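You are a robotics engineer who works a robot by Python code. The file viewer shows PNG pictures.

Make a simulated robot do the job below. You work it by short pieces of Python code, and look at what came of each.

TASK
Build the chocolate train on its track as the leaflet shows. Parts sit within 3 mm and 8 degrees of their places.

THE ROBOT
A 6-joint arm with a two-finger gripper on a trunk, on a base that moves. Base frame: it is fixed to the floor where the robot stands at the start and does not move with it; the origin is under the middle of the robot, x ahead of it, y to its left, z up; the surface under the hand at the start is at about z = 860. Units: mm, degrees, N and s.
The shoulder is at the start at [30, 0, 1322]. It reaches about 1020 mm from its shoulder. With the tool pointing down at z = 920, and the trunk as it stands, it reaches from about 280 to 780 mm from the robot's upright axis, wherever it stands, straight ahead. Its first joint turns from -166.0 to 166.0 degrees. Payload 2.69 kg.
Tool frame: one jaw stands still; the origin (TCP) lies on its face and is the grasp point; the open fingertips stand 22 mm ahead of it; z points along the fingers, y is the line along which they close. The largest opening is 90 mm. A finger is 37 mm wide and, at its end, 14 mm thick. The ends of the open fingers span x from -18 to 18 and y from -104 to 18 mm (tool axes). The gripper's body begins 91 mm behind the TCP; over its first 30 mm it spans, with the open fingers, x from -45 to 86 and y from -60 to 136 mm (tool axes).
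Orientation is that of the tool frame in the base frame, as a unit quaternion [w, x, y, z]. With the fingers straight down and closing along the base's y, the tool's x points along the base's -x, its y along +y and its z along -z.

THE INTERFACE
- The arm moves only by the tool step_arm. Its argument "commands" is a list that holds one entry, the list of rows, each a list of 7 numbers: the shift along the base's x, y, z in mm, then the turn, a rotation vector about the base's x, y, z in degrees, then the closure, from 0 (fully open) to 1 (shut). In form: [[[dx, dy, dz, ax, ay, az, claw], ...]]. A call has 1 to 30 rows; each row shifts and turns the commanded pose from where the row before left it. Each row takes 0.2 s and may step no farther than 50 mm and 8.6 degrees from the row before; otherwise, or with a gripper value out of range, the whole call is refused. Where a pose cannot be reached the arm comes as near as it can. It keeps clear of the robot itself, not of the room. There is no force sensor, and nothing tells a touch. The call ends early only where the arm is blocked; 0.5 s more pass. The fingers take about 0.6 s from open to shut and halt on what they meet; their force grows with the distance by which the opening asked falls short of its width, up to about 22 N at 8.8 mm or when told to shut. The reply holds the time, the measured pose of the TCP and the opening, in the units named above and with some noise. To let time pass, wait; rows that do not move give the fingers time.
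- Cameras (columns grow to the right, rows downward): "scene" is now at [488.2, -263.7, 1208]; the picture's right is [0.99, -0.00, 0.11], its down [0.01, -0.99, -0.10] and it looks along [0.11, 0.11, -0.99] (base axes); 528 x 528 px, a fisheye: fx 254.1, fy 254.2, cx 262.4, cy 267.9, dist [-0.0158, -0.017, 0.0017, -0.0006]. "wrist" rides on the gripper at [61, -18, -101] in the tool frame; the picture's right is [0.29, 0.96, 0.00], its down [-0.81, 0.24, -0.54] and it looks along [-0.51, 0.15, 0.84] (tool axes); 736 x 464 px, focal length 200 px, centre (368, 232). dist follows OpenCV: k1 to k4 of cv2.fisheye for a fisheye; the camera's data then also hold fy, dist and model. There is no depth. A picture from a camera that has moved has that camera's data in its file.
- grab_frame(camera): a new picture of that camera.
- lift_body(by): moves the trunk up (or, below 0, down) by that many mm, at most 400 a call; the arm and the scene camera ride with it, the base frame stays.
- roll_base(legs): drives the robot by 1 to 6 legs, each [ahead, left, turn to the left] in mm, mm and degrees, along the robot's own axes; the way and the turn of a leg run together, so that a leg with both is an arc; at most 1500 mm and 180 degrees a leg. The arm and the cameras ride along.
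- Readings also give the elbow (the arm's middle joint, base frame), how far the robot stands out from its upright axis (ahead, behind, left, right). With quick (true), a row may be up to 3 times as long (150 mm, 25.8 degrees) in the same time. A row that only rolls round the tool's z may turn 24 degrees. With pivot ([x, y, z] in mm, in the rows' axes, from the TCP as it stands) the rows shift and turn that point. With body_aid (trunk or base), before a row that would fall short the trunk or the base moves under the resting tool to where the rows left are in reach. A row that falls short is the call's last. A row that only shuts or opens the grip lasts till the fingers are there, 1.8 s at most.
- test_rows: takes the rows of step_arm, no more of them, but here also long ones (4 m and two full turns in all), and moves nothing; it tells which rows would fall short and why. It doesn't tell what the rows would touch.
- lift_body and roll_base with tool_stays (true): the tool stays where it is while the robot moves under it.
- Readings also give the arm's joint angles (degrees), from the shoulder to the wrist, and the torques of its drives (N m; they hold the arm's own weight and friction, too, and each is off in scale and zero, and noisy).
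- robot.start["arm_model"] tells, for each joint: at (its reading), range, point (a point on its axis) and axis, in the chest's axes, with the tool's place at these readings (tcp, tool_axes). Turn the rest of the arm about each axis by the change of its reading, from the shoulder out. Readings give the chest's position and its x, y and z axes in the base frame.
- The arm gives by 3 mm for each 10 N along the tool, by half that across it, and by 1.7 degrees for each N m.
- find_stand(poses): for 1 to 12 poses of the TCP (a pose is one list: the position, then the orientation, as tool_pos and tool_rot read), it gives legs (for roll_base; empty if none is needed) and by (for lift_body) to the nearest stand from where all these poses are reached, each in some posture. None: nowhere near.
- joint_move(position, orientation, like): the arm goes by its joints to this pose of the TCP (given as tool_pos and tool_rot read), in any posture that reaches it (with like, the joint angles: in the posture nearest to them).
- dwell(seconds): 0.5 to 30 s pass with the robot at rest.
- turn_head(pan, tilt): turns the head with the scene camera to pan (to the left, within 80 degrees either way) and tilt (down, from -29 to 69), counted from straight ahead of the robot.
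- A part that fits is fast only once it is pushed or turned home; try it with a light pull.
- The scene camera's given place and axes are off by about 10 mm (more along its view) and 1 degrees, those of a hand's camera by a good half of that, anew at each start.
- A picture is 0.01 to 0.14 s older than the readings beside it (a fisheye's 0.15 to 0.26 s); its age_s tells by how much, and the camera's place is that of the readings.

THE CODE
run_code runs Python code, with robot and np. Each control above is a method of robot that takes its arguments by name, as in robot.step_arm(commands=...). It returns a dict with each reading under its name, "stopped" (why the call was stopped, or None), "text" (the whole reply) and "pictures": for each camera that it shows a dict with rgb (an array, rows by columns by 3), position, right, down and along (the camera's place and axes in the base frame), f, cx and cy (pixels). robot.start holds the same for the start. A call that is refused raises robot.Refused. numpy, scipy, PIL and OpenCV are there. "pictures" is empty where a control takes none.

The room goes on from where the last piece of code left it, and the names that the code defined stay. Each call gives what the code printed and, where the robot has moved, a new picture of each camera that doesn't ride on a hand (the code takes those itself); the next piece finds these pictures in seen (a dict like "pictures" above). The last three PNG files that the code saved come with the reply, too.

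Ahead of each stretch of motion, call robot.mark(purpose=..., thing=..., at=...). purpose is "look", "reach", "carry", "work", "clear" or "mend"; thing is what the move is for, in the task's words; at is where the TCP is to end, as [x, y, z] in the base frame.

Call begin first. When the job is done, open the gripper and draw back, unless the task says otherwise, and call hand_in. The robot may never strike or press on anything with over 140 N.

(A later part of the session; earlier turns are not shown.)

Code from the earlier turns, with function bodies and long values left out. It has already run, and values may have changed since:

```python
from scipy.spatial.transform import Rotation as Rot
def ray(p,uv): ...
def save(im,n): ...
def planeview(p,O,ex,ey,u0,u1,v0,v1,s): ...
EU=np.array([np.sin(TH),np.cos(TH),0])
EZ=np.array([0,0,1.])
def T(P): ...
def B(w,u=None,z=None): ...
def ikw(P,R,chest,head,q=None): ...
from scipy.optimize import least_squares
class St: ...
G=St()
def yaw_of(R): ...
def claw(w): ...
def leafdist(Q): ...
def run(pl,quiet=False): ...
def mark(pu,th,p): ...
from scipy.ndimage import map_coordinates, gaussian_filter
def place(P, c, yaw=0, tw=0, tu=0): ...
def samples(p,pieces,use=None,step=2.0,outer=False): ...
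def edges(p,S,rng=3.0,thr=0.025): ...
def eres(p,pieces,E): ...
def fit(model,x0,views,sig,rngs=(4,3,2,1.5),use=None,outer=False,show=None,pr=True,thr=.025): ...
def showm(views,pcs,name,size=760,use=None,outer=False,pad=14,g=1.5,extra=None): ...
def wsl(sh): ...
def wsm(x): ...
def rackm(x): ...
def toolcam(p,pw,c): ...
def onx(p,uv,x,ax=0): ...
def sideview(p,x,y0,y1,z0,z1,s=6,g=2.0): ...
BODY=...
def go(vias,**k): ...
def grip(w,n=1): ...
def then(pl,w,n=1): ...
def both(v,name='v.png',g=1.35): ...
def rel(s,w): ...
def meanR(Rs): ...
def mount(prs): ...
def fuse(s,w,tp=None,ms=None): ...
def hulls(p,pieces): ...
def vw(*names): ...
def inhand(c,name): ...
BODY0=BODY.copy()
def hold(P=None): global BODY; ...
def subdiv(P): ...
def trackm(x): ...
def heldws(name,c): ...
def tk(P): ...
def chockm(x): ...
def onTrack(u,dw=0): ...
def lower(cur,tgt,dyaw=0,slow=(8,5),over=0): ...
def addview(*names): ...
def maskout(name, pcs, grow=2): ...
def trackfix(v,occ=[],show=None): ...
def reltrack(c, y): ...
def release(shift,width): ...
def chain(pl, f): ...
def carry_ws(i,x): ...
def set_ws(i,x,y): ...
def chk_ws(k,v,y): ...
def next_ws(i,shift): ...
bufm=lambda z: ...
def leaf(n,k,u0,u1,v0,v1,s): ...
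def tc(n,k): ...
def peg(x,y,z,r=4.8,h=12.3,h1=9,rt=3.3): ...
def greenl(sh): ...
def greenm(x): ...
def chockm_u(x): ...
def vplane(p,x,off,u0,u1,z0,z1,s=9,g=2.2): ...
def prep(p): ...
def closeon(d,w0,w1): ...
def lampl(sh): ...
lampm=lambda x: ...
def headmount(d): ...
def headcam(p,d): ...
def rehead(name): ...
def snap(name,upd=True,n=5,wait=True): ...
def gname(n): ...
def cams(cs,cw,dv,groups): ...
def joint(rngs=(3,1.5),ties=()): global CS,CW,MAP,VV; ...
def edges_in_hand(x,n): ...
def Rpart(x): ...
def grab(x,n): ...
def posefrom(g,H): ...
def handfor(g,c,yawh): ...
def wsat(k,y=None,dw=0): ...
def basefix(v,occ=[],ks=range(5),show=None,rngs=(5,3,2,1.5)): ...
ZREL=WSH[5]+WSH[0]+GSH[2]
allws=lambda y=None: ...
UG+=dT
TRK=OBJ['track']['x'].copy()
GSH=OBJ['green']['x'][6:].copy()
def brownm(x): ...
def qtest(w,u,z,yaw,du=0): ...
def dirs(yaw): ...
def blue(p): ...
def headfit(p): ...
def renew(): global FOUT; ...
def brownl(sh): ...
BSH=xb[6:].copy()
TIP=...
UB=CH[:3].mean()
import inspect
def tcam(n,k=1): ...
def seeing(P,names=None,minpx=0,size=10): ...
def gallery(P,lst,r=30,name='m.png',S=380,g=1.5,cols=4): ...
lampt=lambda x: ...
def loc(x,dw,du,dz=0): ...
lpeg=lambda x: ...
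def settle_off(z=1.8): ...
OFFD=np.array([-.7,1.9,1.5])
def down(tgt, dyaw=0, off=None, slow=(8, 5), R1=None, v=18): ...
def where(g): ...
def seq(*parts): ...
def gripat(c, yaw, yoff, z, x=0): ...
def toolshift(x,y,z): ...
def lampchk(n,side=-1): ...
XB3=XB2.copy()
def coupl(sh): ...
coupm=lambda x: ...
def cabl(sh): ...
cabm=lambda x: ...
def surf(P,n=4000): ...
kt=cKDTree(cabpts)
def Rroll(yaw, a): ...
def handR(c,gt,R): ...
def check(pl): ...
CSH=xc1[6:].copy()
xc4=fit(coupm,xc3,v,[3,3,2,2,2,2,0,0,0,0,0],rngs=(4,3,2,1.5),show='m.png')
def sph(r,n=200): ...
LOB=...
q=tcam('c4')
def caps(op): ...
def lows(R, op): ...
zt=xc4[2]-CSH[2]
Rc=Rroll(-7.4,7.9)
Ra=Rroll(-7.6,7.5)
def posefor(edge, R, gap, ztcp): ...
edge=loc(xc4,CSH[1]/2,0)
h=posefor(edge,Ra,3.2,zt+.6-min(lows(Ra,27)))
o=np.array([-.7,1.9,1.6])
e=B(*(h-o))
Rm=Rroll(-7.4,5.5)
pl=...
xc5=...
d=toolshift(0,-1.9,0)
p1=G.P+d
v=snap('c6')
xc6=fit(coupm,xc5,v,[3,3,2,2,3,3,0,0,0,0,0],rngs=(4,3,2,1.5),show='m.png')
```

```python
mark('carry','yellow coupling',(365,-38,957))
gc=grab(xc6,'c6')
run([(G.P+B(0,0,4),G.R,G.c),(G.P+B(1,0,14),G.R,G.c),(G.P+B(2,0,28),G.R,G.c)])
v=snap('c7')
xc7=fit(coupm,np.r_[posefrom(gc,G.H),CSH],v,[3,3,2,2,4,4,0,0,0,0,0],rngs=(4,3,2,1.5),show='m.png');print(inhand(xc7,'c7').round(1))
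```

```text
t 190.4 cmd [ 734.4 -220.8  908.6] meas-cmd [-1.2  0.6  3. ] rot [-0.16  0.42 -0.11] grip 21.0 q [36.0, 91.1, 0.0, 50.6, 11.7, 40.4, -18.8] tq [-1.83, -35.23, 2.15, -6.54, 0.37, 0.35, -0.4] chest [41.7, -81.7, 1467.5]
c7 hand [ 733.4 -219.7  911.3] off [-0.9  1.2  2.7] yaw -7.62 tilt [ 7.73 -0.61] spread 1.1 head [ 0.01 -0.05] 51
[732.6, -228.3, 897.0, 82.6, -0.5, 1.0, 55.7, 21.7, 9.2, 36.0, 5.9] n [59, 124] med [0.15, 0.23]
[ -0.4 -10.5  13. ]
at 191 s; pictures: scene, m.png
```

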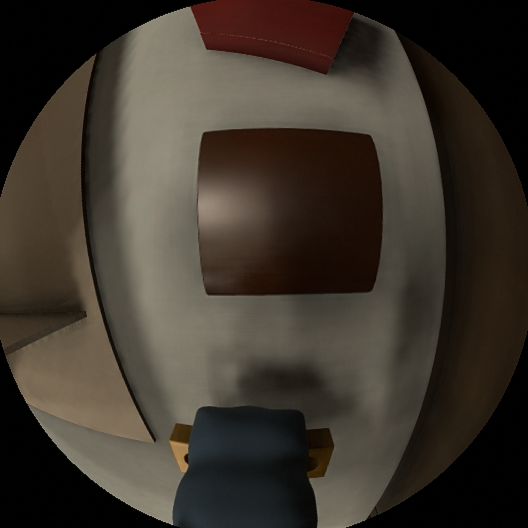

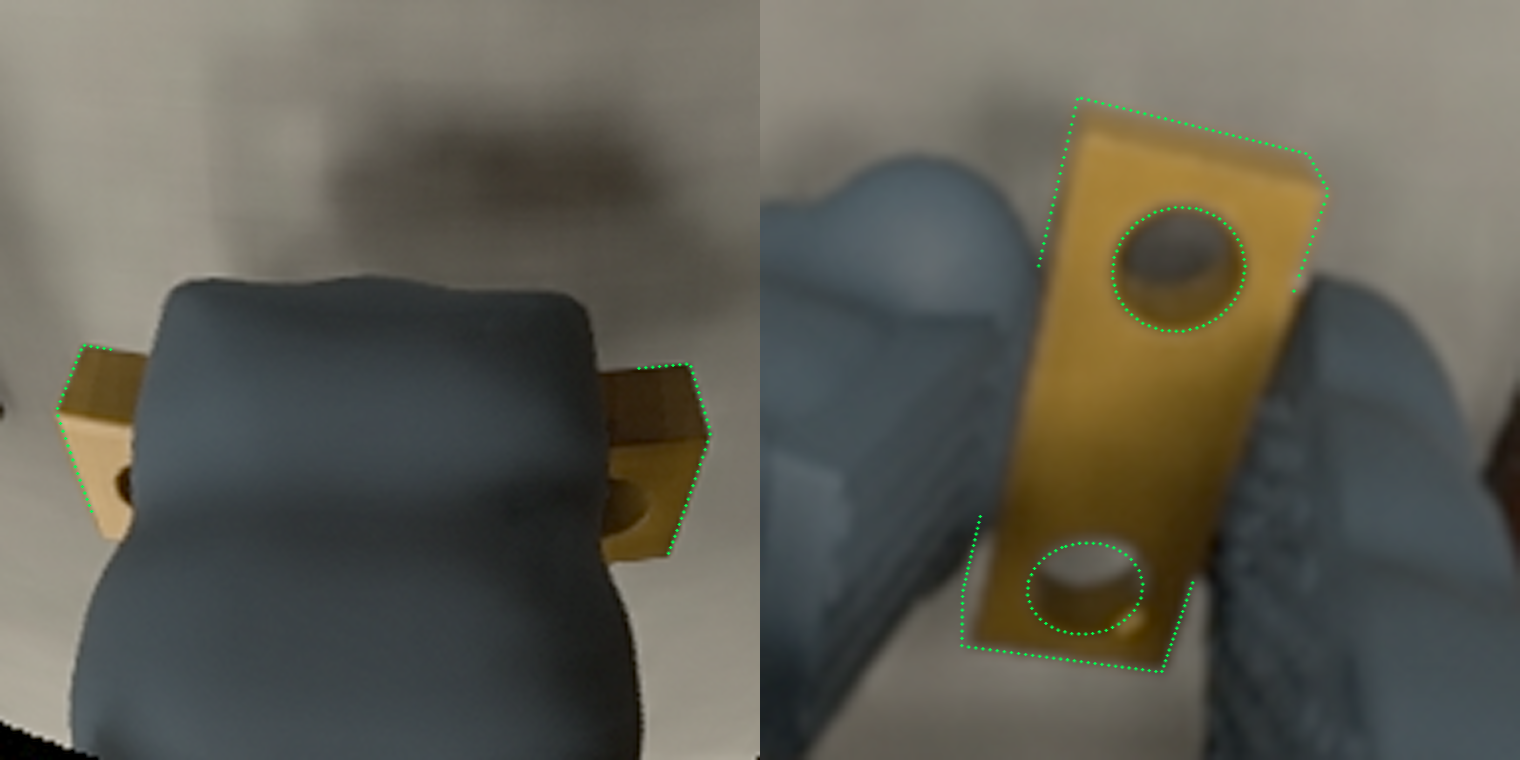

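```python
gc=(np.array([-.4,-10.45,12.95]),(grab(xc6,'c6')[1]+grab(xc7,'c7')[1])/2);gc=(gc[0],Rot.from_matrix(gc[1]).as_matrix())
def handpose(g,c,yaw):
    # hand position (table) and rotation that put the held part at c with this yaw, level
    R=Rpart([0,0,0,yaw,0,0])@g[1].T;return T(B(*c)-R@g[0]),R
def wallgap(pl): return round(845-max(T(BODY@R.T+p)[:,0].max() for p,R,c in pl))
pc=np.array([353.6,-37.6,932.5]);h,Rh=handpose(gc,pc+[0,0,CSH[2]+28],0);print(h,yaw_of(Rh))
G.off=B(*OFFD)
pl=go([(745,-219,1000),(745,-219,1192),(530,-62,1192),(h[0]+6,h[1],1040),h],yaw=yaw_of(Rh),R1=Rh,yspan=(.36,.66),rad=70,v=45,vend=(10,10))
ok=check(pl);print(wallgap(pl),[round(leafdist(BODY@R.T+p).min()) for p,R,c in pl])
q=None;qs=[]
for p,R,c in pl: q,e,_=ikw(p,R,G.chest,G.head,q);qs.append(q)
print(np.round(np.array(qs)[:,3:]).astype(int).tolist())
```

```text
[362.18648688 -37.13104377 983.95663422] -90.28335619456087
rows 33 hand-leaflet 27 arm axis-leaflet 102 ikerr 0.0 max|q4| 15 q end [ 15.  72. 139.   2. -38.  93.] | every row is in reach
38 [50, 41, 27, 30, 36, 70, 95, 84, 75, 65, 54, 43, 36, 35, 35, 38, 41, 44, 46, 48, 53, 61, 69, 78, 88, 101, 83, 80, 90, 92, 87, 82, 79]
[[12, 41, -19], [12, 41, -19], [12, 42, -19], [11, 43, -18], [11, 44, -18], [11, 46, -17], [11, 48, -17], [11, 47, -17], [11, 46, -16], [11, 44, -15], [12, 42, -12], [13, 39, -7], [13, 35, -2], [14, 32, 5], [15, 29, 12], [15, 26, 20], [15, 23, 29], [14, 20, 39], [12, 17, 49], [10, 15, 59], [7, 13, 69], [4, 11, 77], [1, 9, 84], [-1, 7, 89], [-4, 4, 93], [11, -2, 79], [3, -10, 88], [2, -18, 90], [2, -27, 91], [2, -33, 92], [2, -37, 93], [2, -38, 93], [2, -38, 93]]
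at 191 s; pictures: scene
```

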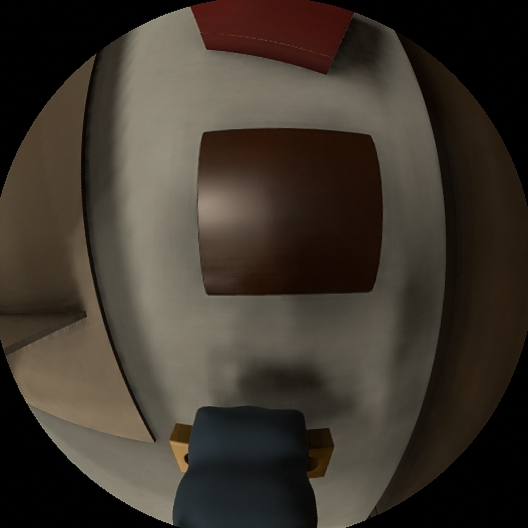

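```python
pl=go([(745,-219,1000),(745,-219,1192),(530,-62,1192),(h[0]+6,h[1],1040),h],yaw=yaw_of(Rh),R1=Rh,yspan=(.33,.68),rad=70,v=48,acc=17)
XG=np.r_[onTrack(UG+.6,-.7),TRK[2]+ZREL+.7,TRK[3]+.8+180,0,0,GSH]
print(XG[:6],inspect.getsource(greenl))
if check(pl):
    run(pl);v=snap('c8')
    xc8=fit(coupm,np.r_[posefrom(gc,G.H),CSH],v,[2,2,2,2,3,3,0,0,0,0,0],rngs=(3,2,1.5));print(inhand(xc8,'c8').round(1));both(v)
```

```text
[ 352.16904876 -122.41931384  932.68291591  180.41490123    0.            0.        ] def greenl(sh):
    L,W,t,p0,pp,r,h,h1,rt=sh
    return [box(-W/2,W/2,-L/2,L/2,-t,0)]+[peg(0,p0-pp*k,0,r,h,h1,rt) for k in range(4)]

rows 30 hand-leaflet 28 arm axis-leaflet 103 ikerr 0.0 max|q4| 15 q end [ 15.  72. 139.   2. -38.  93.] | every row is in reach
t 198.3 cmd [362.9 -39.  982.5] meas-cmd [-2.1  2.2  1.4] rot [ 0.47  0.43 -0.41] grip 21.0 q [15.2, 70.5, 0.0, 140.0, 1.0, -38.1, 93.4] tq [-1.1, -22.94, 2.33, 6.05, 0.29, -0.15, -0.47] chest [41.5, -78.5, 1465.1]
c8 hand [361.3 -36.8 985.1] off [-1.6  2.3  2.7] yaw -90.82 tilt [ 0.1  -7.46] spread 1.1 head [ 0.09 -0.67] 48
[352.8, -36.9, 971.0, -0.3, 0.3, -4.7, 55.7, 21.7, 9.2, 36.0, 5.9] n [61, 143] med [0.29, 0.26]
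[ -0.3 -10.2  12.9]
at 199 s; pictures: scene, v.png
```

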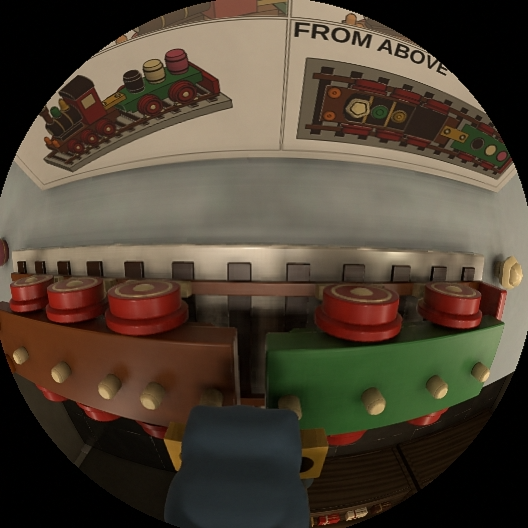

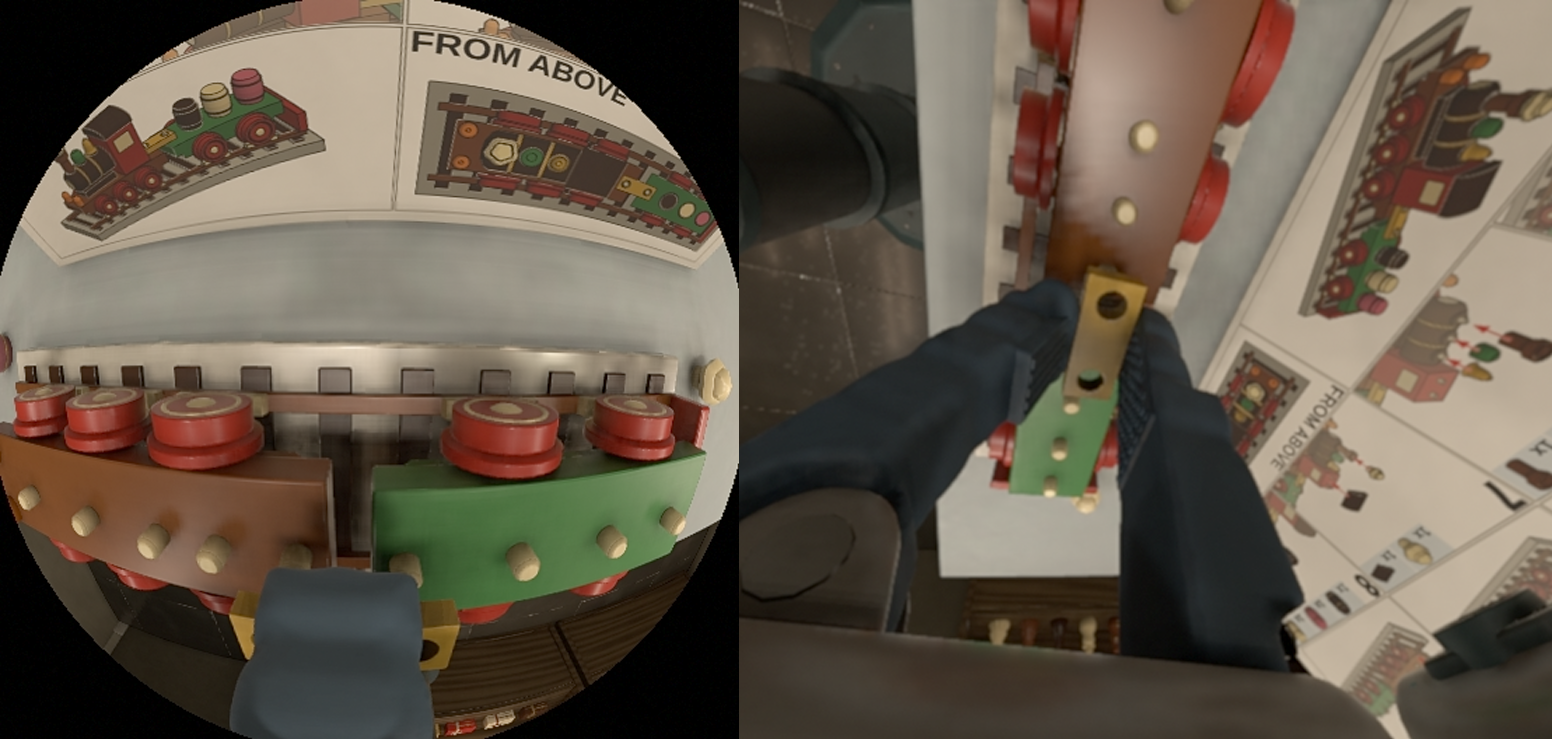

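```python
XG=np.r_[XG[:3],XG[3]-180,0,0,GSH];print(greenl(GSH)[1].mean(0))
def pegsBG(v,occ,show=None):
    xb=fit(lambda x:brownm(x)+occ,XB3,v,[3,3,3,1,.5,.5]+[0]*12,use=range(6))
    xg=fit(lambda x:greenm(x)+occ,XG,v,[3,3,3,1,.5,.5]+[0]*9,use=range(5))
    if show: showm(v,brownm(xb)+greenm(xg)+occ,show)
    pb=T(place(np.array([[0,BSH[3],0.]]),xb[:3],*xb[3:6]))[0];pg=T(greenm(xg)[1][:20].mean(0));return xb,xg,pb,pg
XG[3]+=180
xb,xg,pb,pg=pegsBG(v,coupm(xc8),'m.png');print(pb,pg)
showm(v,coupm(xc8),'m2.png');showm(v,coupm(np.r_[posefrom(gc,G.H),CSH]),'m3.png');print(posefrom(gc,G.H))
```

```text
[-0.         55.9258457   7.11870819]
[354.5, 72.5, 932.1, 0.0, 0.2, 0.2, 205.4, 56.7, 17.7, -92.2, -63.4, -37.7, 0.9, 50.9, 92.7, 18.7, 3.9, 9.0] n [325, 369] med [0.22, 0.23]
[352.2, -121.4, 932.7, 180.0, -0.1, 0.0, 153.8, 56.7, 17.7, 55.9, 40.8, 4.9, 12.0, 9.3, 3.9] n [349, 143] med [0.14, 0.25]
[354.53363614 -19.64598194 931.794566  ] [ 352.22470337 -177.32157356  932.81363659]
[352.64079492 -37.00009021 970.91994253  -0.4471744    0.70300268   0.38056537]
at 199 s; pictures: m.png, m2.png, m3.png
```

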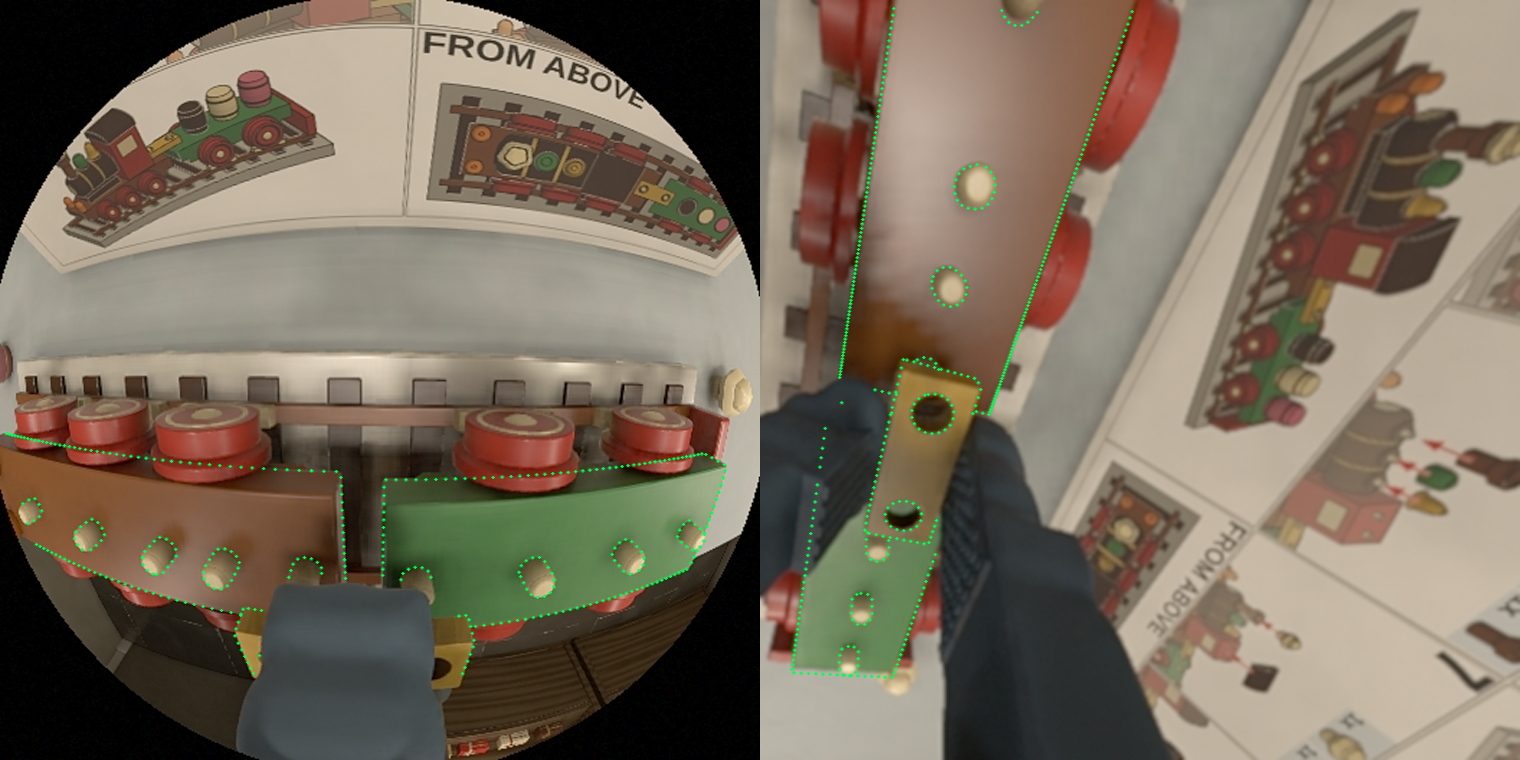

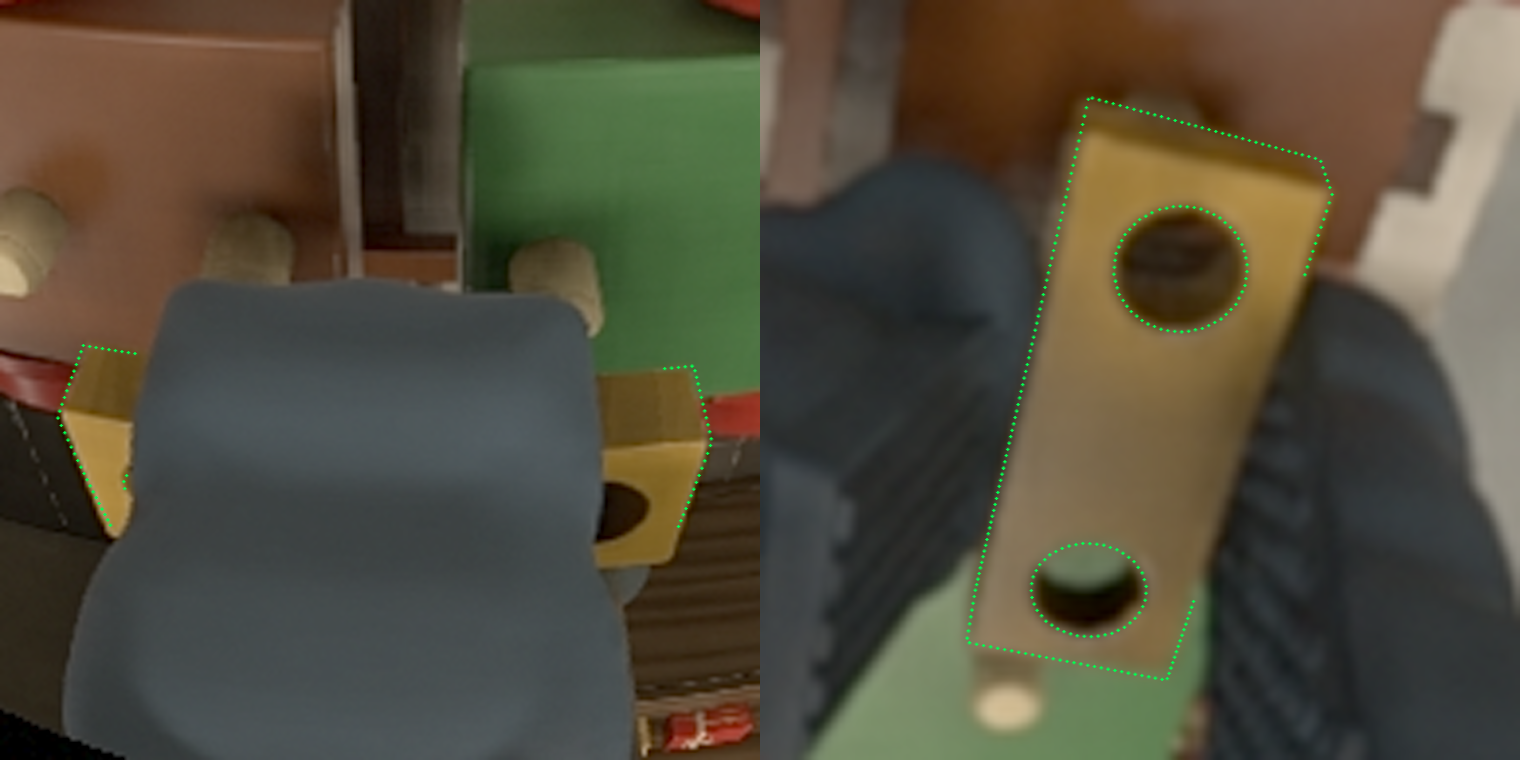

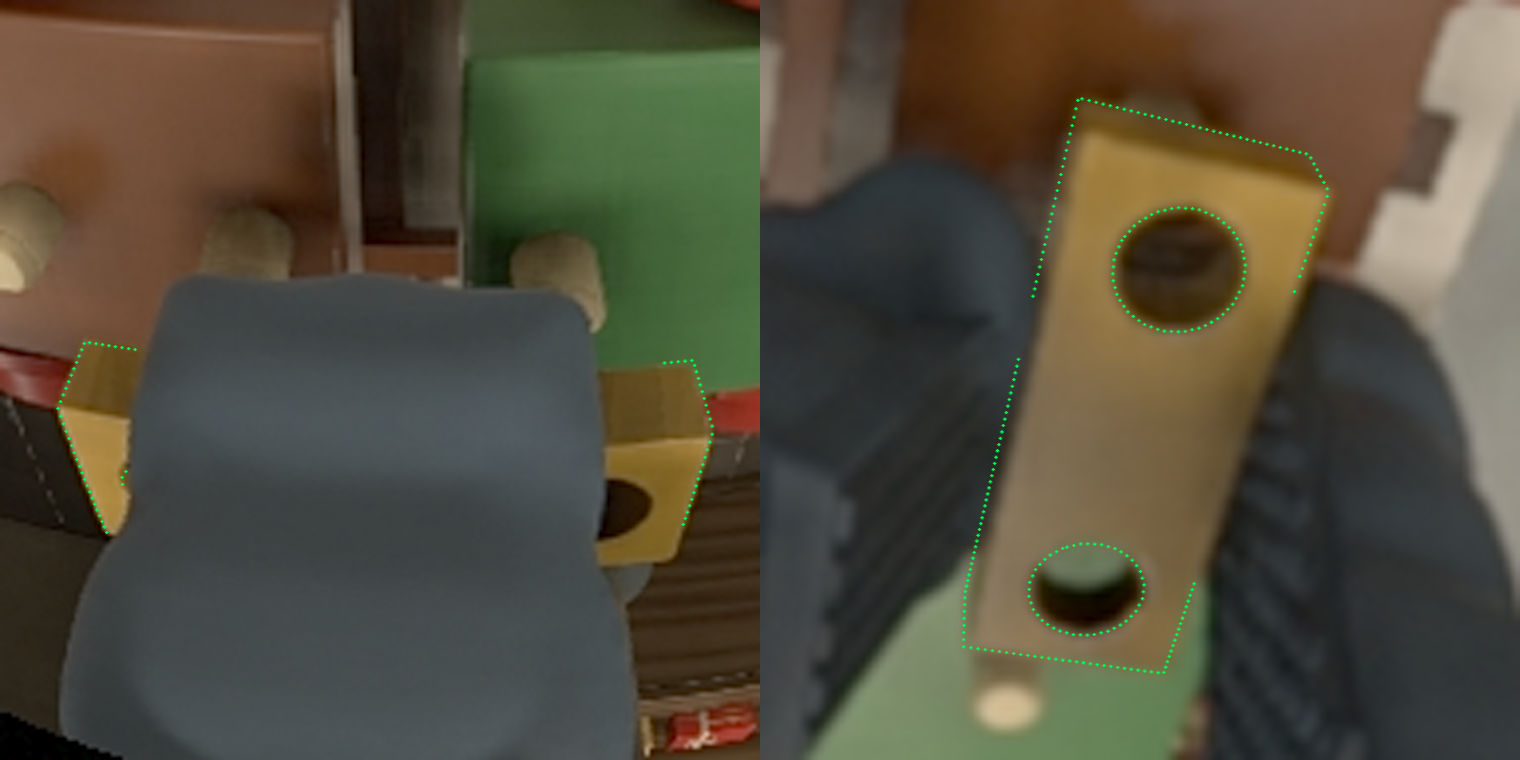

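```python
xc8=np.r_[posefrom(gc,G.H),CSH]
y=basefix(v,occ=brownm(xb)+greenm(xg)+coupm(xc8))
def pegs2(xb,xg): return T(place(np.array([[0,BSH[3],0.]]),xb[:3],*xb[3:6]))[0],T(greenm(xg)[4][:20].mean(0))
pb,pg=pegs2(xb,xg);print(pb,pg,'rel',reltrack(pb,y),reltrack(pg,y),'brown',reltrack(xb,y)-[0,UB,ZREL],xb[3]-y[3],'green',reltrack(xg,y)-[0,UG,ZREL],xg[3]-180-y[3])
for p in v:
    a=fit(lambda x:brownm(x)+coupm(xc8),xb,[p],[3,3,0,1,0,0]+[0]*12,use=range(6),pr=False);b=fit(lambda x:greenm(x)+coupm(xc8),xg,[p],[3,3,0,1,0,0]+[0]*9,use=range(5),pr=False);print(np.round(pegs2(a,b),1).tolist())
for k in range(5):
    xw=fit(lambda d:wsat(k,y,d[0])+brownm(xb)+greenm(xg),[0.],v,[2],use=range(5),pr=False);print(k,xw.round(2))
```

```text
track seen at [ 0.33  0.67 -0.05 -0.03]
[354.53363614 -19.64598194 931.794566  ] [352.1253341  -54.99460983 932.51912205] rel [  0.75605044 -20.31825834  43.12201762] [ -1.39602723 -55.68341032  43.84657367] brown [0.02538154 0.43692839 0.15105609] 0.45446752780476385 green [-0.86089848  0.93673938  0.75105103] 0.46174522345476954
[[354.7, -19.7, 931.8], [352.0, -55.1, 932.5]]
[[354.4, -18.8, 931.8], [352.4, -52.0, 932.5]]
0 [-0.02]
1 [-0.02]
2 [-0.11]
3 [-0.5]
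4 [-0.21]
at 199 s; pictures: none, as the robot has not moved
```

```python
def moveto(g,c,yaw,off=None,slow=(8,5),level=True,v=18):
    # bring the held part to centre c and this yaw, correcting the command by the present errors
    h,Rw=handpose(g,c,yaw)
    if not level:
        dy=yaw-posefrom(g,G.H)[3];Rw=Rot.from_rotvec([0,0,np.radians(dy)]).as_matrix()@G.H[1];h=T(B(*c)-Rw@g[0])
    Rcmd=Rw@G.H[1].T@G.R
    return down(h,dyaw=(yaw_of(Rcmd)-yaw_of(G.R)+180)%360-180,off=off,slow=slow,R1=Rcmd,v=v)
def coupchk(n):
    v=snap(n);x=np.r_[posefrom(gc,G.H),CSH]
    xf=fit(coupm,x,v,[2,2,2,2,3,0,0,0,0,0,0],rngs=(3,2,1.5));print('in hand',inhand(xf,n).round(1))
    xb,xg,_,_=pegsBG(v,coupm(x),'m.png');pb,pg=pegs2(xb,xg)
    hb,hg=[T(place(np.array([[0,s*18.,-CSH[2]]]),x[:3],*x[3:6]))[0] for s in(1,-1)]
    print('hole-peg',(hb-pb).round(2),(hg-pg).round(2));return hb-pb,hg-pg
pl=moveto(gc,np.r_[(pb+pg)[:2]/2,932.3+14.8+CSH[2]],-3.4,off=[-1.0,2.1,2.0],level=False)
if check(pl): run(pl);eb,eg=coupchk('c9')
```

```text
rows 3 hand-leaflet 70 arm axis-leaflet 292 ikerr 0.0 max|q4| 2 q end [ 15.  73. 138.   2. -39.  95.] | every row is in reach
t 199.8 cmd [363.  -39.6 968.5] meas-cmd [-0.3 -0.2  3. ] rot [ 0.31 -0.06 -0.11] grip 21.0 q [15.2, 73.0, 0.0, 138.4, 1.5, -39.3, 95.7] tq [-2.08, -23.03, 2.36, 6.16, 0.35, -0.01, -0.4] chest [41.4, -78.7, 1465.1]
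c9 hand [362.3 -38.7 971.5] off [-0.7  1.   3. ] yaw -93.46 tilt [-0.22 -7.82] spread 1.6 head [ 0.1  -0.69] 49
[354.0, -38.3, 957.5, -3.0, -0.3, -0.0, 55.7, 21.7, 9.2, 36.0, 5.9] n [63, 142] med [0.13, 0.2]
in hand [ -0.2 -10.1  12.7]
[355.0, 71.7, 932.9, -0.2, 0.2, 0.3, 205.4, 56.7, 17.7, -92.2, -63.4, -37.7, 0.9, 50.9, 92.7, 18.7, 3.9, 9.0] n [267, 321] med [0.22, 0.18]
[352.7, -122.2, 933.6, 180.0, -0.1, 0.1, 153.8, 56.7, 17.7, 55.9, 40.8, 4.9, 12.0, 9.3, 3.9] n [323, 157] med [0.14, 0.25]
hole-peg [-0.01  0.09 15.65] [ 0.15 -0.54 14.38]
at 200 s; pictures: scene, m.png
```

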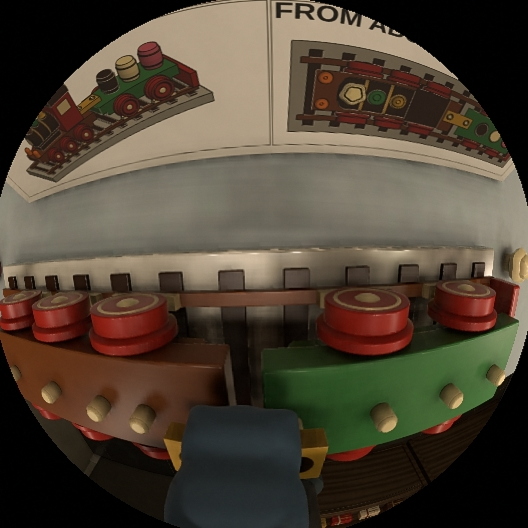

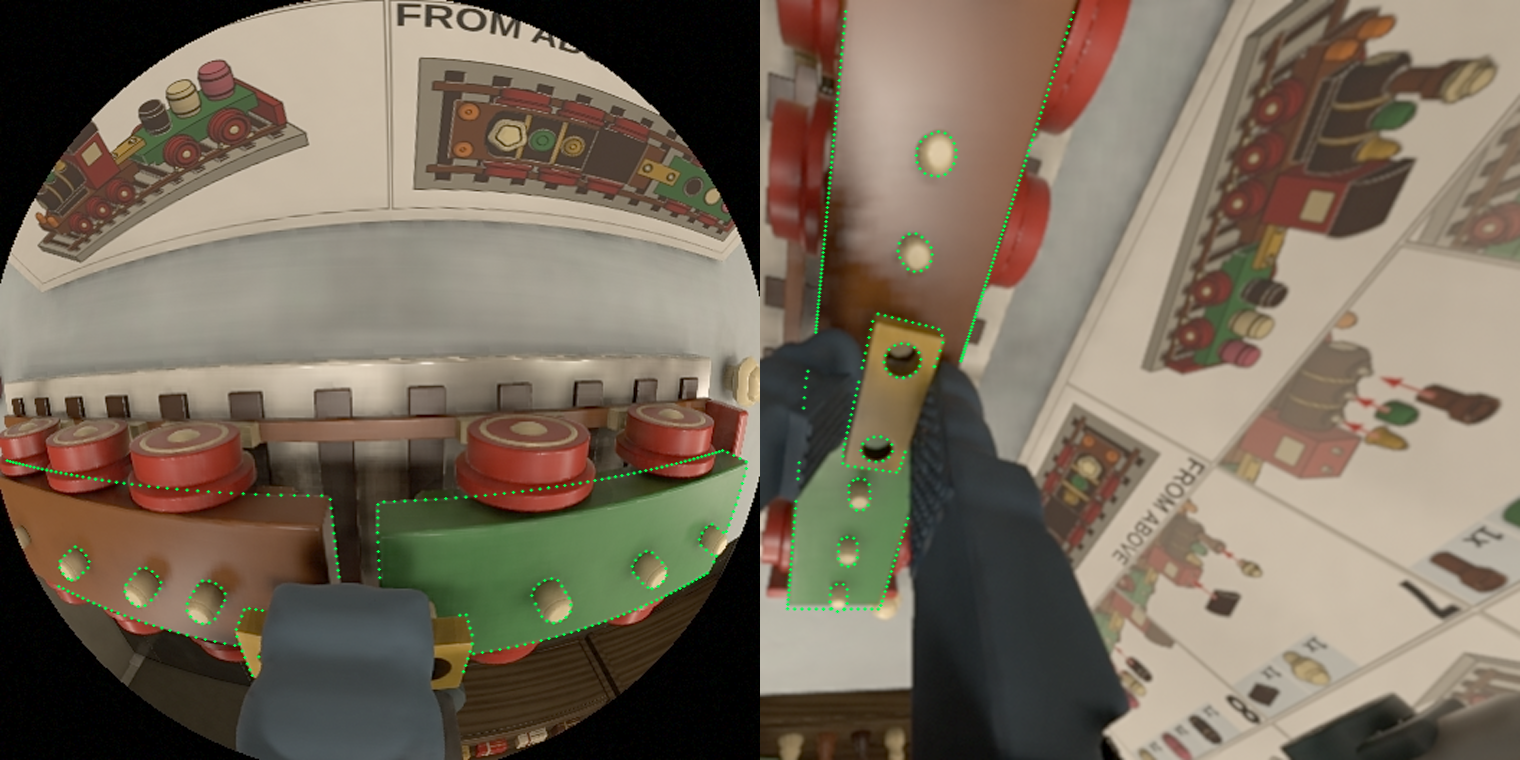

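```python
def sink(dz,d=(0,0),n=None,step=3.2):
    n=n or int(np.ceil(abs(dz)/step));p0=G.P.copy()
    return run([(p0+B(d[0],d[1],-dz*(k+1)/n),G.R,G.c) for k in range(n)])
sink(7.5,(0,.1));eb,eg=coupchk('c10')
if max(eb[2],eg[2])<9.5 and max(np.hypot(*eb[:2]),np.hypot(*eg[:2]))<1.5:
    m=(eb+eg)/2;sink(min(eb[2],eg[2])-.6,-m[:2]*.6);eb,eg=coupchk('c11')
```

```text
t 201.3 cmd [363.  -39.5 961. ] meas-cmd [-0.9  1.4  1.4] rot [ 0.31 -0.06 -0.11] grip 21.0 q [15.1, 74.2, 0.0, 137.4, 1.5, -39.5, 95.8] tq [-1.23, -22.59, 2.38, 5.97, 0.17, -0.13, -0.44] chest [41.4, -78.4, 1465.1]
c10 hand [362.7 -37.8 963.2] off [-0.4  1.8  2.2] yaw -93.47 tilt [-0.2  -7.84] spread 1.1 head [ 0.1  -0.68] 47
[354.3, -37.4, 949.2, -3.0, -0.3, -0.0, 55.7, 21.7, 9.2, 36.0, 5.9] n [63, 131] med [0.12, 0.3]
in hand [ -0.2 -10.2  12.8]
[355.0, 72.3, 932.6, -0.2, 0.0, 0.3, 205.4, 56.7, 17.7, -92.2, -63.4, -37.7, 0.9, 50.9, 92.7, 18.7, 3.9, 9.0] n [250, 323] med [0.21, 0.17]
[352.8, -121.5, 933.2, 179.7, 0.3, 0.3, 153.8, 56.7, 17.7, 55.9, 40.8, 4.9, 12.0, 9.3, 3.9] n [293, 163] med [0.2, 0.26]
hole-peg [0.35 0.38 7.5 ] [ 0.05 -0.37  6.05]
t 202.6 cmd [362.9 -39.5 955.6] meas-cmd [-1.9  1.7  0.4] rot [ 0.31 -0.06 -0.11] grip 21.0 q [14.9, 75.1, 0.0, 136.7, 1.5, -39.8, 95.9] tq [-0.92, -23.06, 2.25, 5.79, 0.16, -0.04, -0.49] chest [41.5, -78.4, 1465.1]
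c11 hand [362.  -37.2 956.9] off [-0.9  2.4  1.4] yaw -93.45 tilt [-0.24 -7.87] spread 1.5 head [ 0.1  -0.69] 50
[353.6, -36.9, 942.9, -3.1, -0.3, -0.1, 55.7, 21.7, 9.2, 36.0, 5.9] n [58, 136] med [0.11, 0.23]
in hand [ -0.3 -10.2  12.7]
[354.6, 72.4, 932.2, -0.3, 0.2, -0.0, 205.4, 56.7, 17.7, -92.2, -63.4, -37.7, 0.9, 50.9, 92.7, 18.7, 3.9, 9.0] n [234, 319] med [0.18, 0.2]
[352.4, -121.4, 932.6, 179.6, 0.6, 0.4, 153.8, 56.7, 17.7, 55.9, 40.8, 4.9, 12.0, 9.3, 3.9] n [278, 177] med [0.21, 0.27]
hole-peg [0.17 0.9  1.84] [-0.5   0.11 -0.03]
at 203 s; pictures: scene, m.png
```

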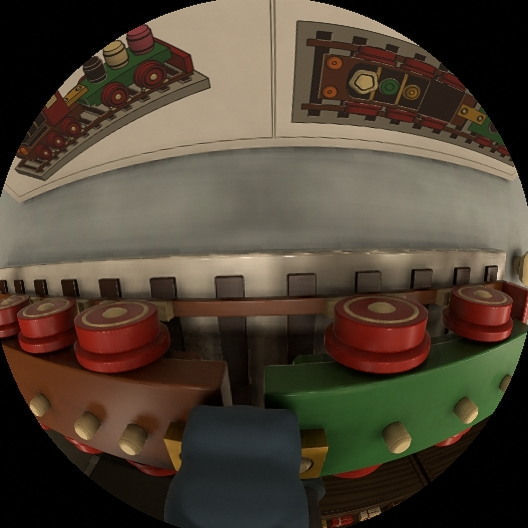

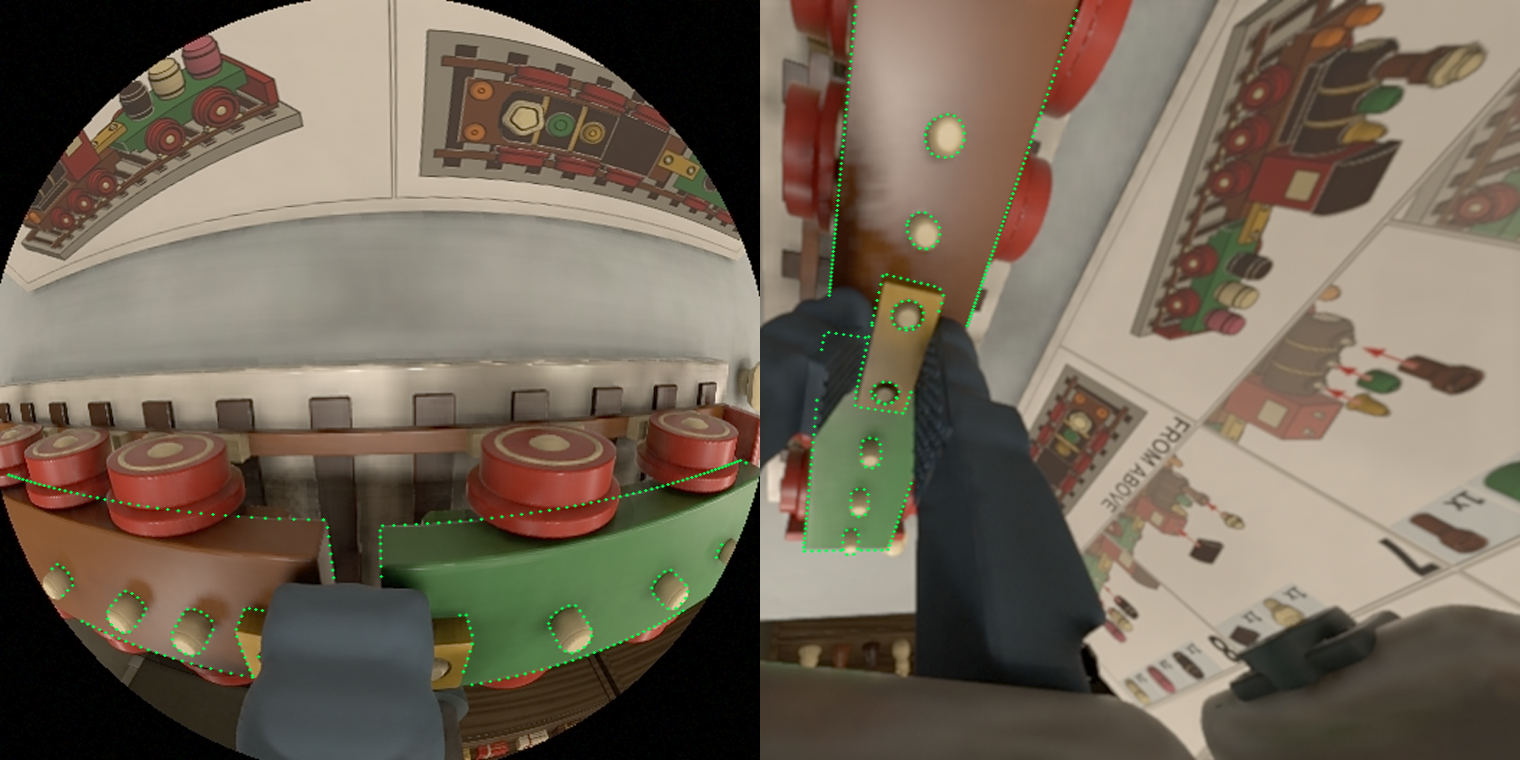

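```python
def wallimg(p,w,u0,u1,z0,z1,s=1.5):
    im=planeview(p,B(w,0,0),-EU,EZ,-u1,-u0,z0,z1,s).astype(np.float32)
    return im
def hp(im):
    g=np.log(im.mean(-1)+5);return gaussian_filter(g,1)-gaussian_filter(g,7)
A,Bv,Cv=vw('c1')[0],vw('c2')[0],vw('c7')[0]
for (pa,pb_,reg) in [(A,Bv,(-230,-110,865,915)),(A,Cv,(-230,-110,865,935)),(vw('c1')[1],vw('c2')[1],(-200,-80,870,925))]:
    r=[]
    for w in range(826,930,4):
        a,b=hp(wallimg(pa,w,*reg)),hp(wallimg(pb_,w,*reg));r.append((round(float(np.corrcoef(a[8:-8,8:-8].ravel(),b[8:-8,8:-8].ravel())[0,1]),2),w))
    print(r)
ims=[wallimg(p,850,-330,30,780,1000,2) for p in (A,Bv,vw('c1')[1],vw('c2')[1])]
im=np.vstack([np.hstack(ims[:2]),np.hstack(ims[2:])]);save((np.clip(im/255*2.5,0,1)**(1/1.3)*255).astype(np.uint8),'m.png')
```

```text
numpy/lib/_function_base_impl.py:3065: RuntimeWarning: invalid value encountered in divide
  c /= stddev[:, None]
numpy/lib/_function_base_impl.py:3066: RuntimeWarning: invalid value encountered in divide
  c /= stddev[None, :]
[(-0.2, 826), (-0.15, 830), (-0.04, 834), (-0.02, 838), (-0.03, 842), (-0.01, 846), (0.0, 850), (0.01, 854), (0.01, 858), (0.01, 862), (0.02, 866), (0.02, 870), (0.03, 874), (0.02, 878), (0.01, 882), (0.01, 886), (nan, 890), (nan, 894), (nan, 898), (nan, 902), (nan, 906), (nan, 910), (nan, 914), (nan, 918), (nan, 922), (nan, 926)]
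[(0.02, 826), (-0.01, 830), (-0.02, 834), (-0.02, 838), (-0.02, 842), (-0.02, 846), (-0.01, 850), (-0.01, 854), (-0.01, 858), (-0.01, 862), (-0.01, 866), (-0.01, 870), (-0.01, 874), (-0.0, 878), (-0.0, 882), (-0.01, 886), (-0.0, 890), (-0.0, 894), (0.0, 898), (-0.0, 902), (-0.0, 906), (-0.0, 910), (-0.0, 914), (-0.0, 918), (-0.01, 922), (-0.01, 926)]
[(0.24, 826), (0.29, 830), (0.34, 834), (0.36, 838), (0.38, 842), (0.39, 846), (0.39, 850), (0.36, 854), (0.31, 858), (0.33, 862), (0.34, 866), (0.34, 870), (0.3, 874), (0.25, 878), (0.22, 882), (0.21, 886), (0.21, 890), (0.24, 894), (0.3, 898), (0.37, 902), (0.48, 906), (0.52, 910), (0.57, 914), (0.53, 918), (0.46, 922), (0.39, 926)]
at 203 s; pictures: m.png
```

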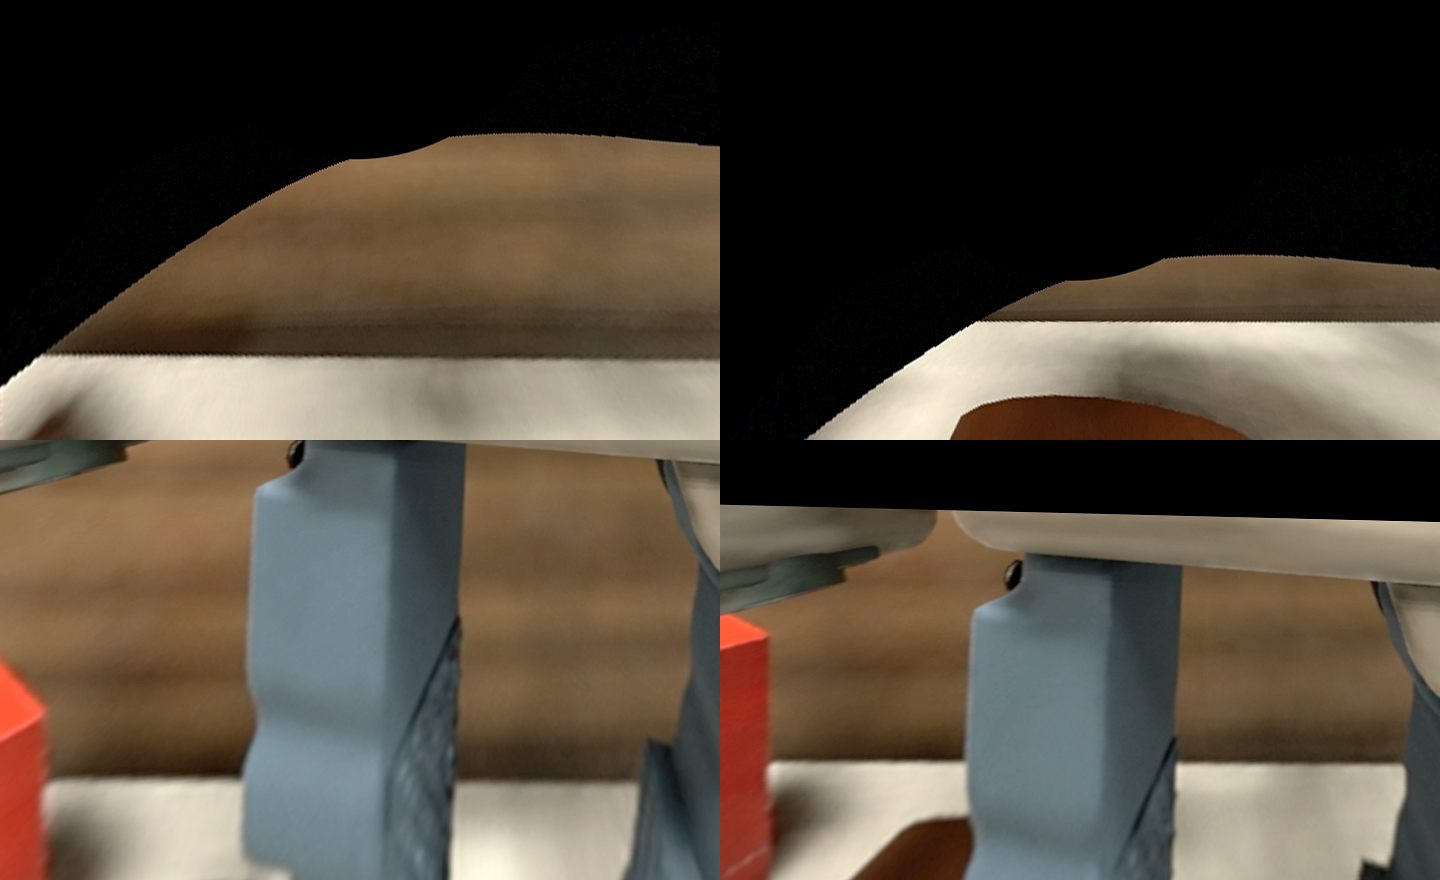

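```python
from scipy.ndimage import gaussian_filter1d as gf1
def prof(p,w,u0,u1,z0,z1):
    g=np.log(wallimg(p,w,u0,u1,z0,z1,2).mean(-1)+5).mean(1);return gf1(g,2)-gf1(g,24)
for pa,pb_,reg in [(vw('c1')[1],vw('c2')[1],(-270,-215,850,925)),(vw('c1')[1],vw('c1')[0],(-270,-215,850,905)),(vw('c1')[1],vw('2')[0],(-270,-215,850,975)),(vw('c2')[1],vw('2')[0],(-270,-215,850,925))]:
    r=[(round(float(np.corrcoef(prof(pa,w,*reg)[8:-8],prof(pb_,w,*reg)[8:-8])[0,1]),2),w) for w in range(826,884,3)];print(r)
ims=[wallimg(p,850,-330,130,800,1300,1.3) for p in (vw('2')[0],vw('3')[1],vw('r1')[1])]
im=np.hstack(ims);save((np.clip(im/255*1.7,0,1)**(1/1.3)*255).astype(np.uint8),'m.png')
```

```text
[(0.97, 826), (0.92, 829), (0.95, 832), (0.99, 835), (0.98, 838), (0.97, 841), (0.96, 844), (0.93, 847), (0.84, 850), (0.71, 853), (0.57, 856), (0.42, 859), (0.28, 862), (0.14, 865), (0.02, 868), (-0.09, 871), (-0.19, 874), (-0.28, 877), (-0.36, 880), (-0.43, 883)]
[(0.95, 826), (0.93, 829), (0.96, 832), (0.95, 835), (0.97, 838), (0.98, 841), (0.97, 844), (0.97, 847), (0.95, 850), (0.95, 853), (0.95, 856), (0.95, 859), (0.96, 862), (0.97, 865), (0.98, 868), (0.99, 871), (0.99, 874), (0.97, 877), (0.94, 880), (0.9, 883)]
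[(0.77, 826), (0.73, 829), (0.71, 832), (0.94, 835), (0.94, 838), (0.84, 841), (0.63, 844), (0.28, 847), (-0.16, 850), (-0.49, 853), (-0.66, 856), (-0.69, 859), (-0.63, 862), (-0.56, 865), (-0.46, 868), (-0.32, 871), (-0.14, 874), (0.04, 877), (0.18, 880), (0.31, 883)]
[(0.8, 826), (0.74, 829), (0.67, 832), (0.94, 835), (0.88, 838), (0.76, 841), (0.45, 844), (-0.1, 847), (-0.65, 850), (-0.88, 853), (-0.72, 856), (-0.28, 859), (0.22, 862), (0.54, 865), (0.72, 868), (0.82, 871), (0.76, 874), (0.58, 877), (0.53, 880), (0.53, 883)]
at 203 s; pictures: m.png
```

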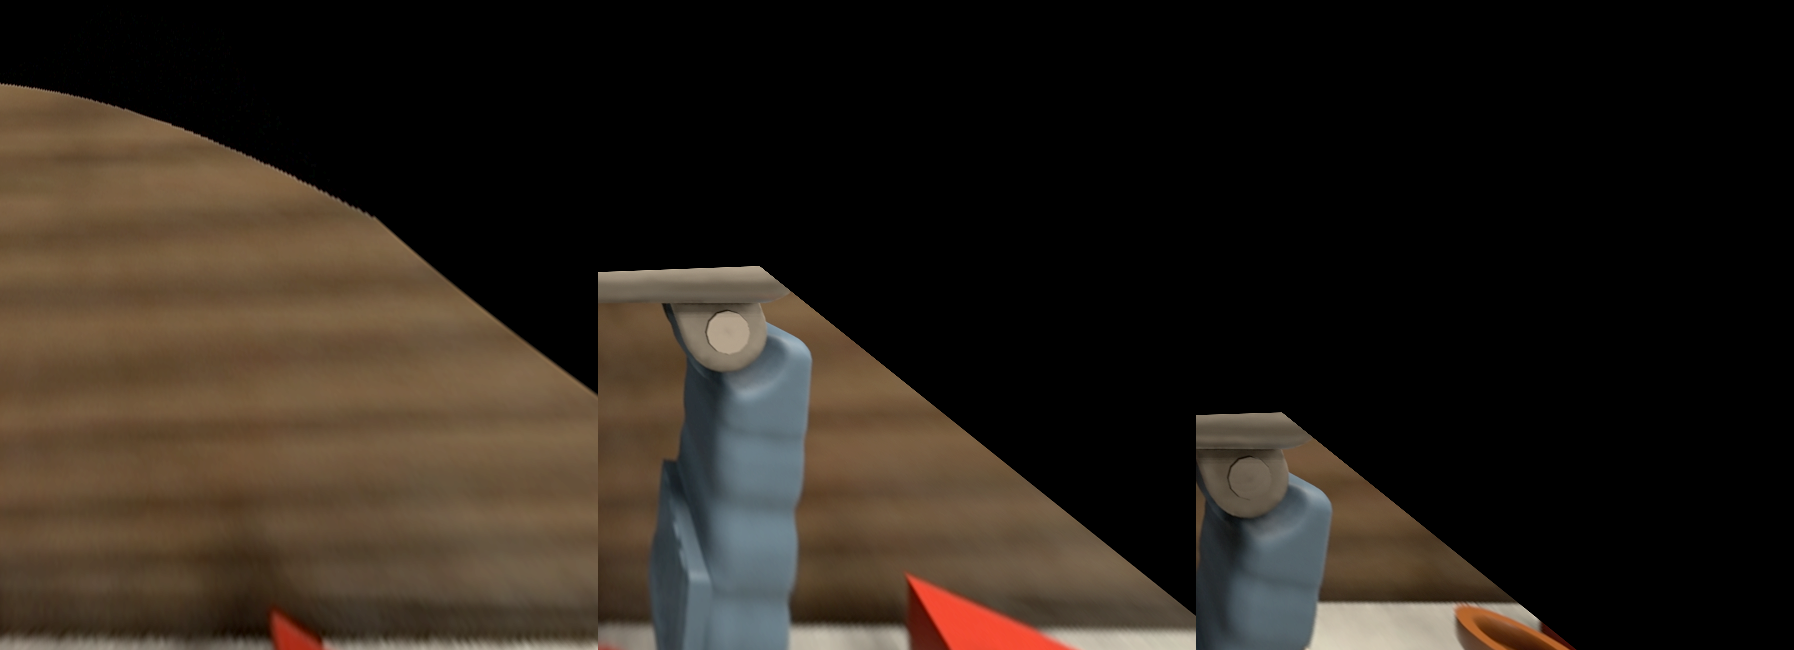

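```python
for pa,pb_,reg in [(vw('3')[1],vw('r1')[1],(-190,-120,870,935)),(vw('3')[1],vw('2')[0],(10,60,860,930)),(vw('1')[0],vw('2')[0],(40,160,870,1080)),(vw('3')[1],vw('1')[0],(10,60,860,930))]:
    r=[(round(float(np.corrcoef(prof(pa,w,*reg)[8:-8],prof(pb_,w,*reg)[8:-8])[0,1]),2),w) for w in range(824,860,3)];print(r)
L_=seeing((768,24,885));print(L_[:16])
gallery((768,24,885),[a for a in L_ if a[1][0] in '1234ar'][:12],r=45,S=380,cols=4,g=1.7)
```

```text
[(nan, 824), (nan, 827), (nan, 830), (nan, 833), (nan, 836), (nan, 839), (nan, 842), (nan, 845), (nan, 848), (nan, 851), (nan, 854), (nan, 857)]
[(-0.22, 824), (-0.09, 827), (0.28, 830), (0.64, 833), (0.77, 836), (0.73, 839), (0.67, 842), (0.66, 845), (0.49, 848), (0.31, 851), (0.21, 854), (0.07, 857)]
[(0.4, 824), (0.59, 827), (0.73, 830), (0.84, 833), (0.94, 836), (0.99, 839), (0.99, 842), (0.97, 845), (0.93, 848), (0.86, 851), (0.78, 854), (0.7, 857)]
[(-0.28, 824), (-0.03, 827), (0.28, 830), (0.55, 833), (0.72, 836), (0.71, 839), (0.68, 842), (0.71, 845), (0.69, 848), (0.61, 851), (0.59, 854), (0.61, 857)]
[(163, 'a2', 1), (165, 'a1', 1), (207, 'r1', 1), (259, '3', 1), (259, '4', 1), (292, 'c2', 1), (296, 'c3', 1), (300, 'c4', 1), (302, 'c5', 1), (303, 'c6', 1), (313, 'c7', 1), (321, 'c1', 1), (385, '0', 0), (445, 'k10', 1), (445, 'k9', 1), (448, 'k8', 1)]
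at 203 s; pictures: m.png
```

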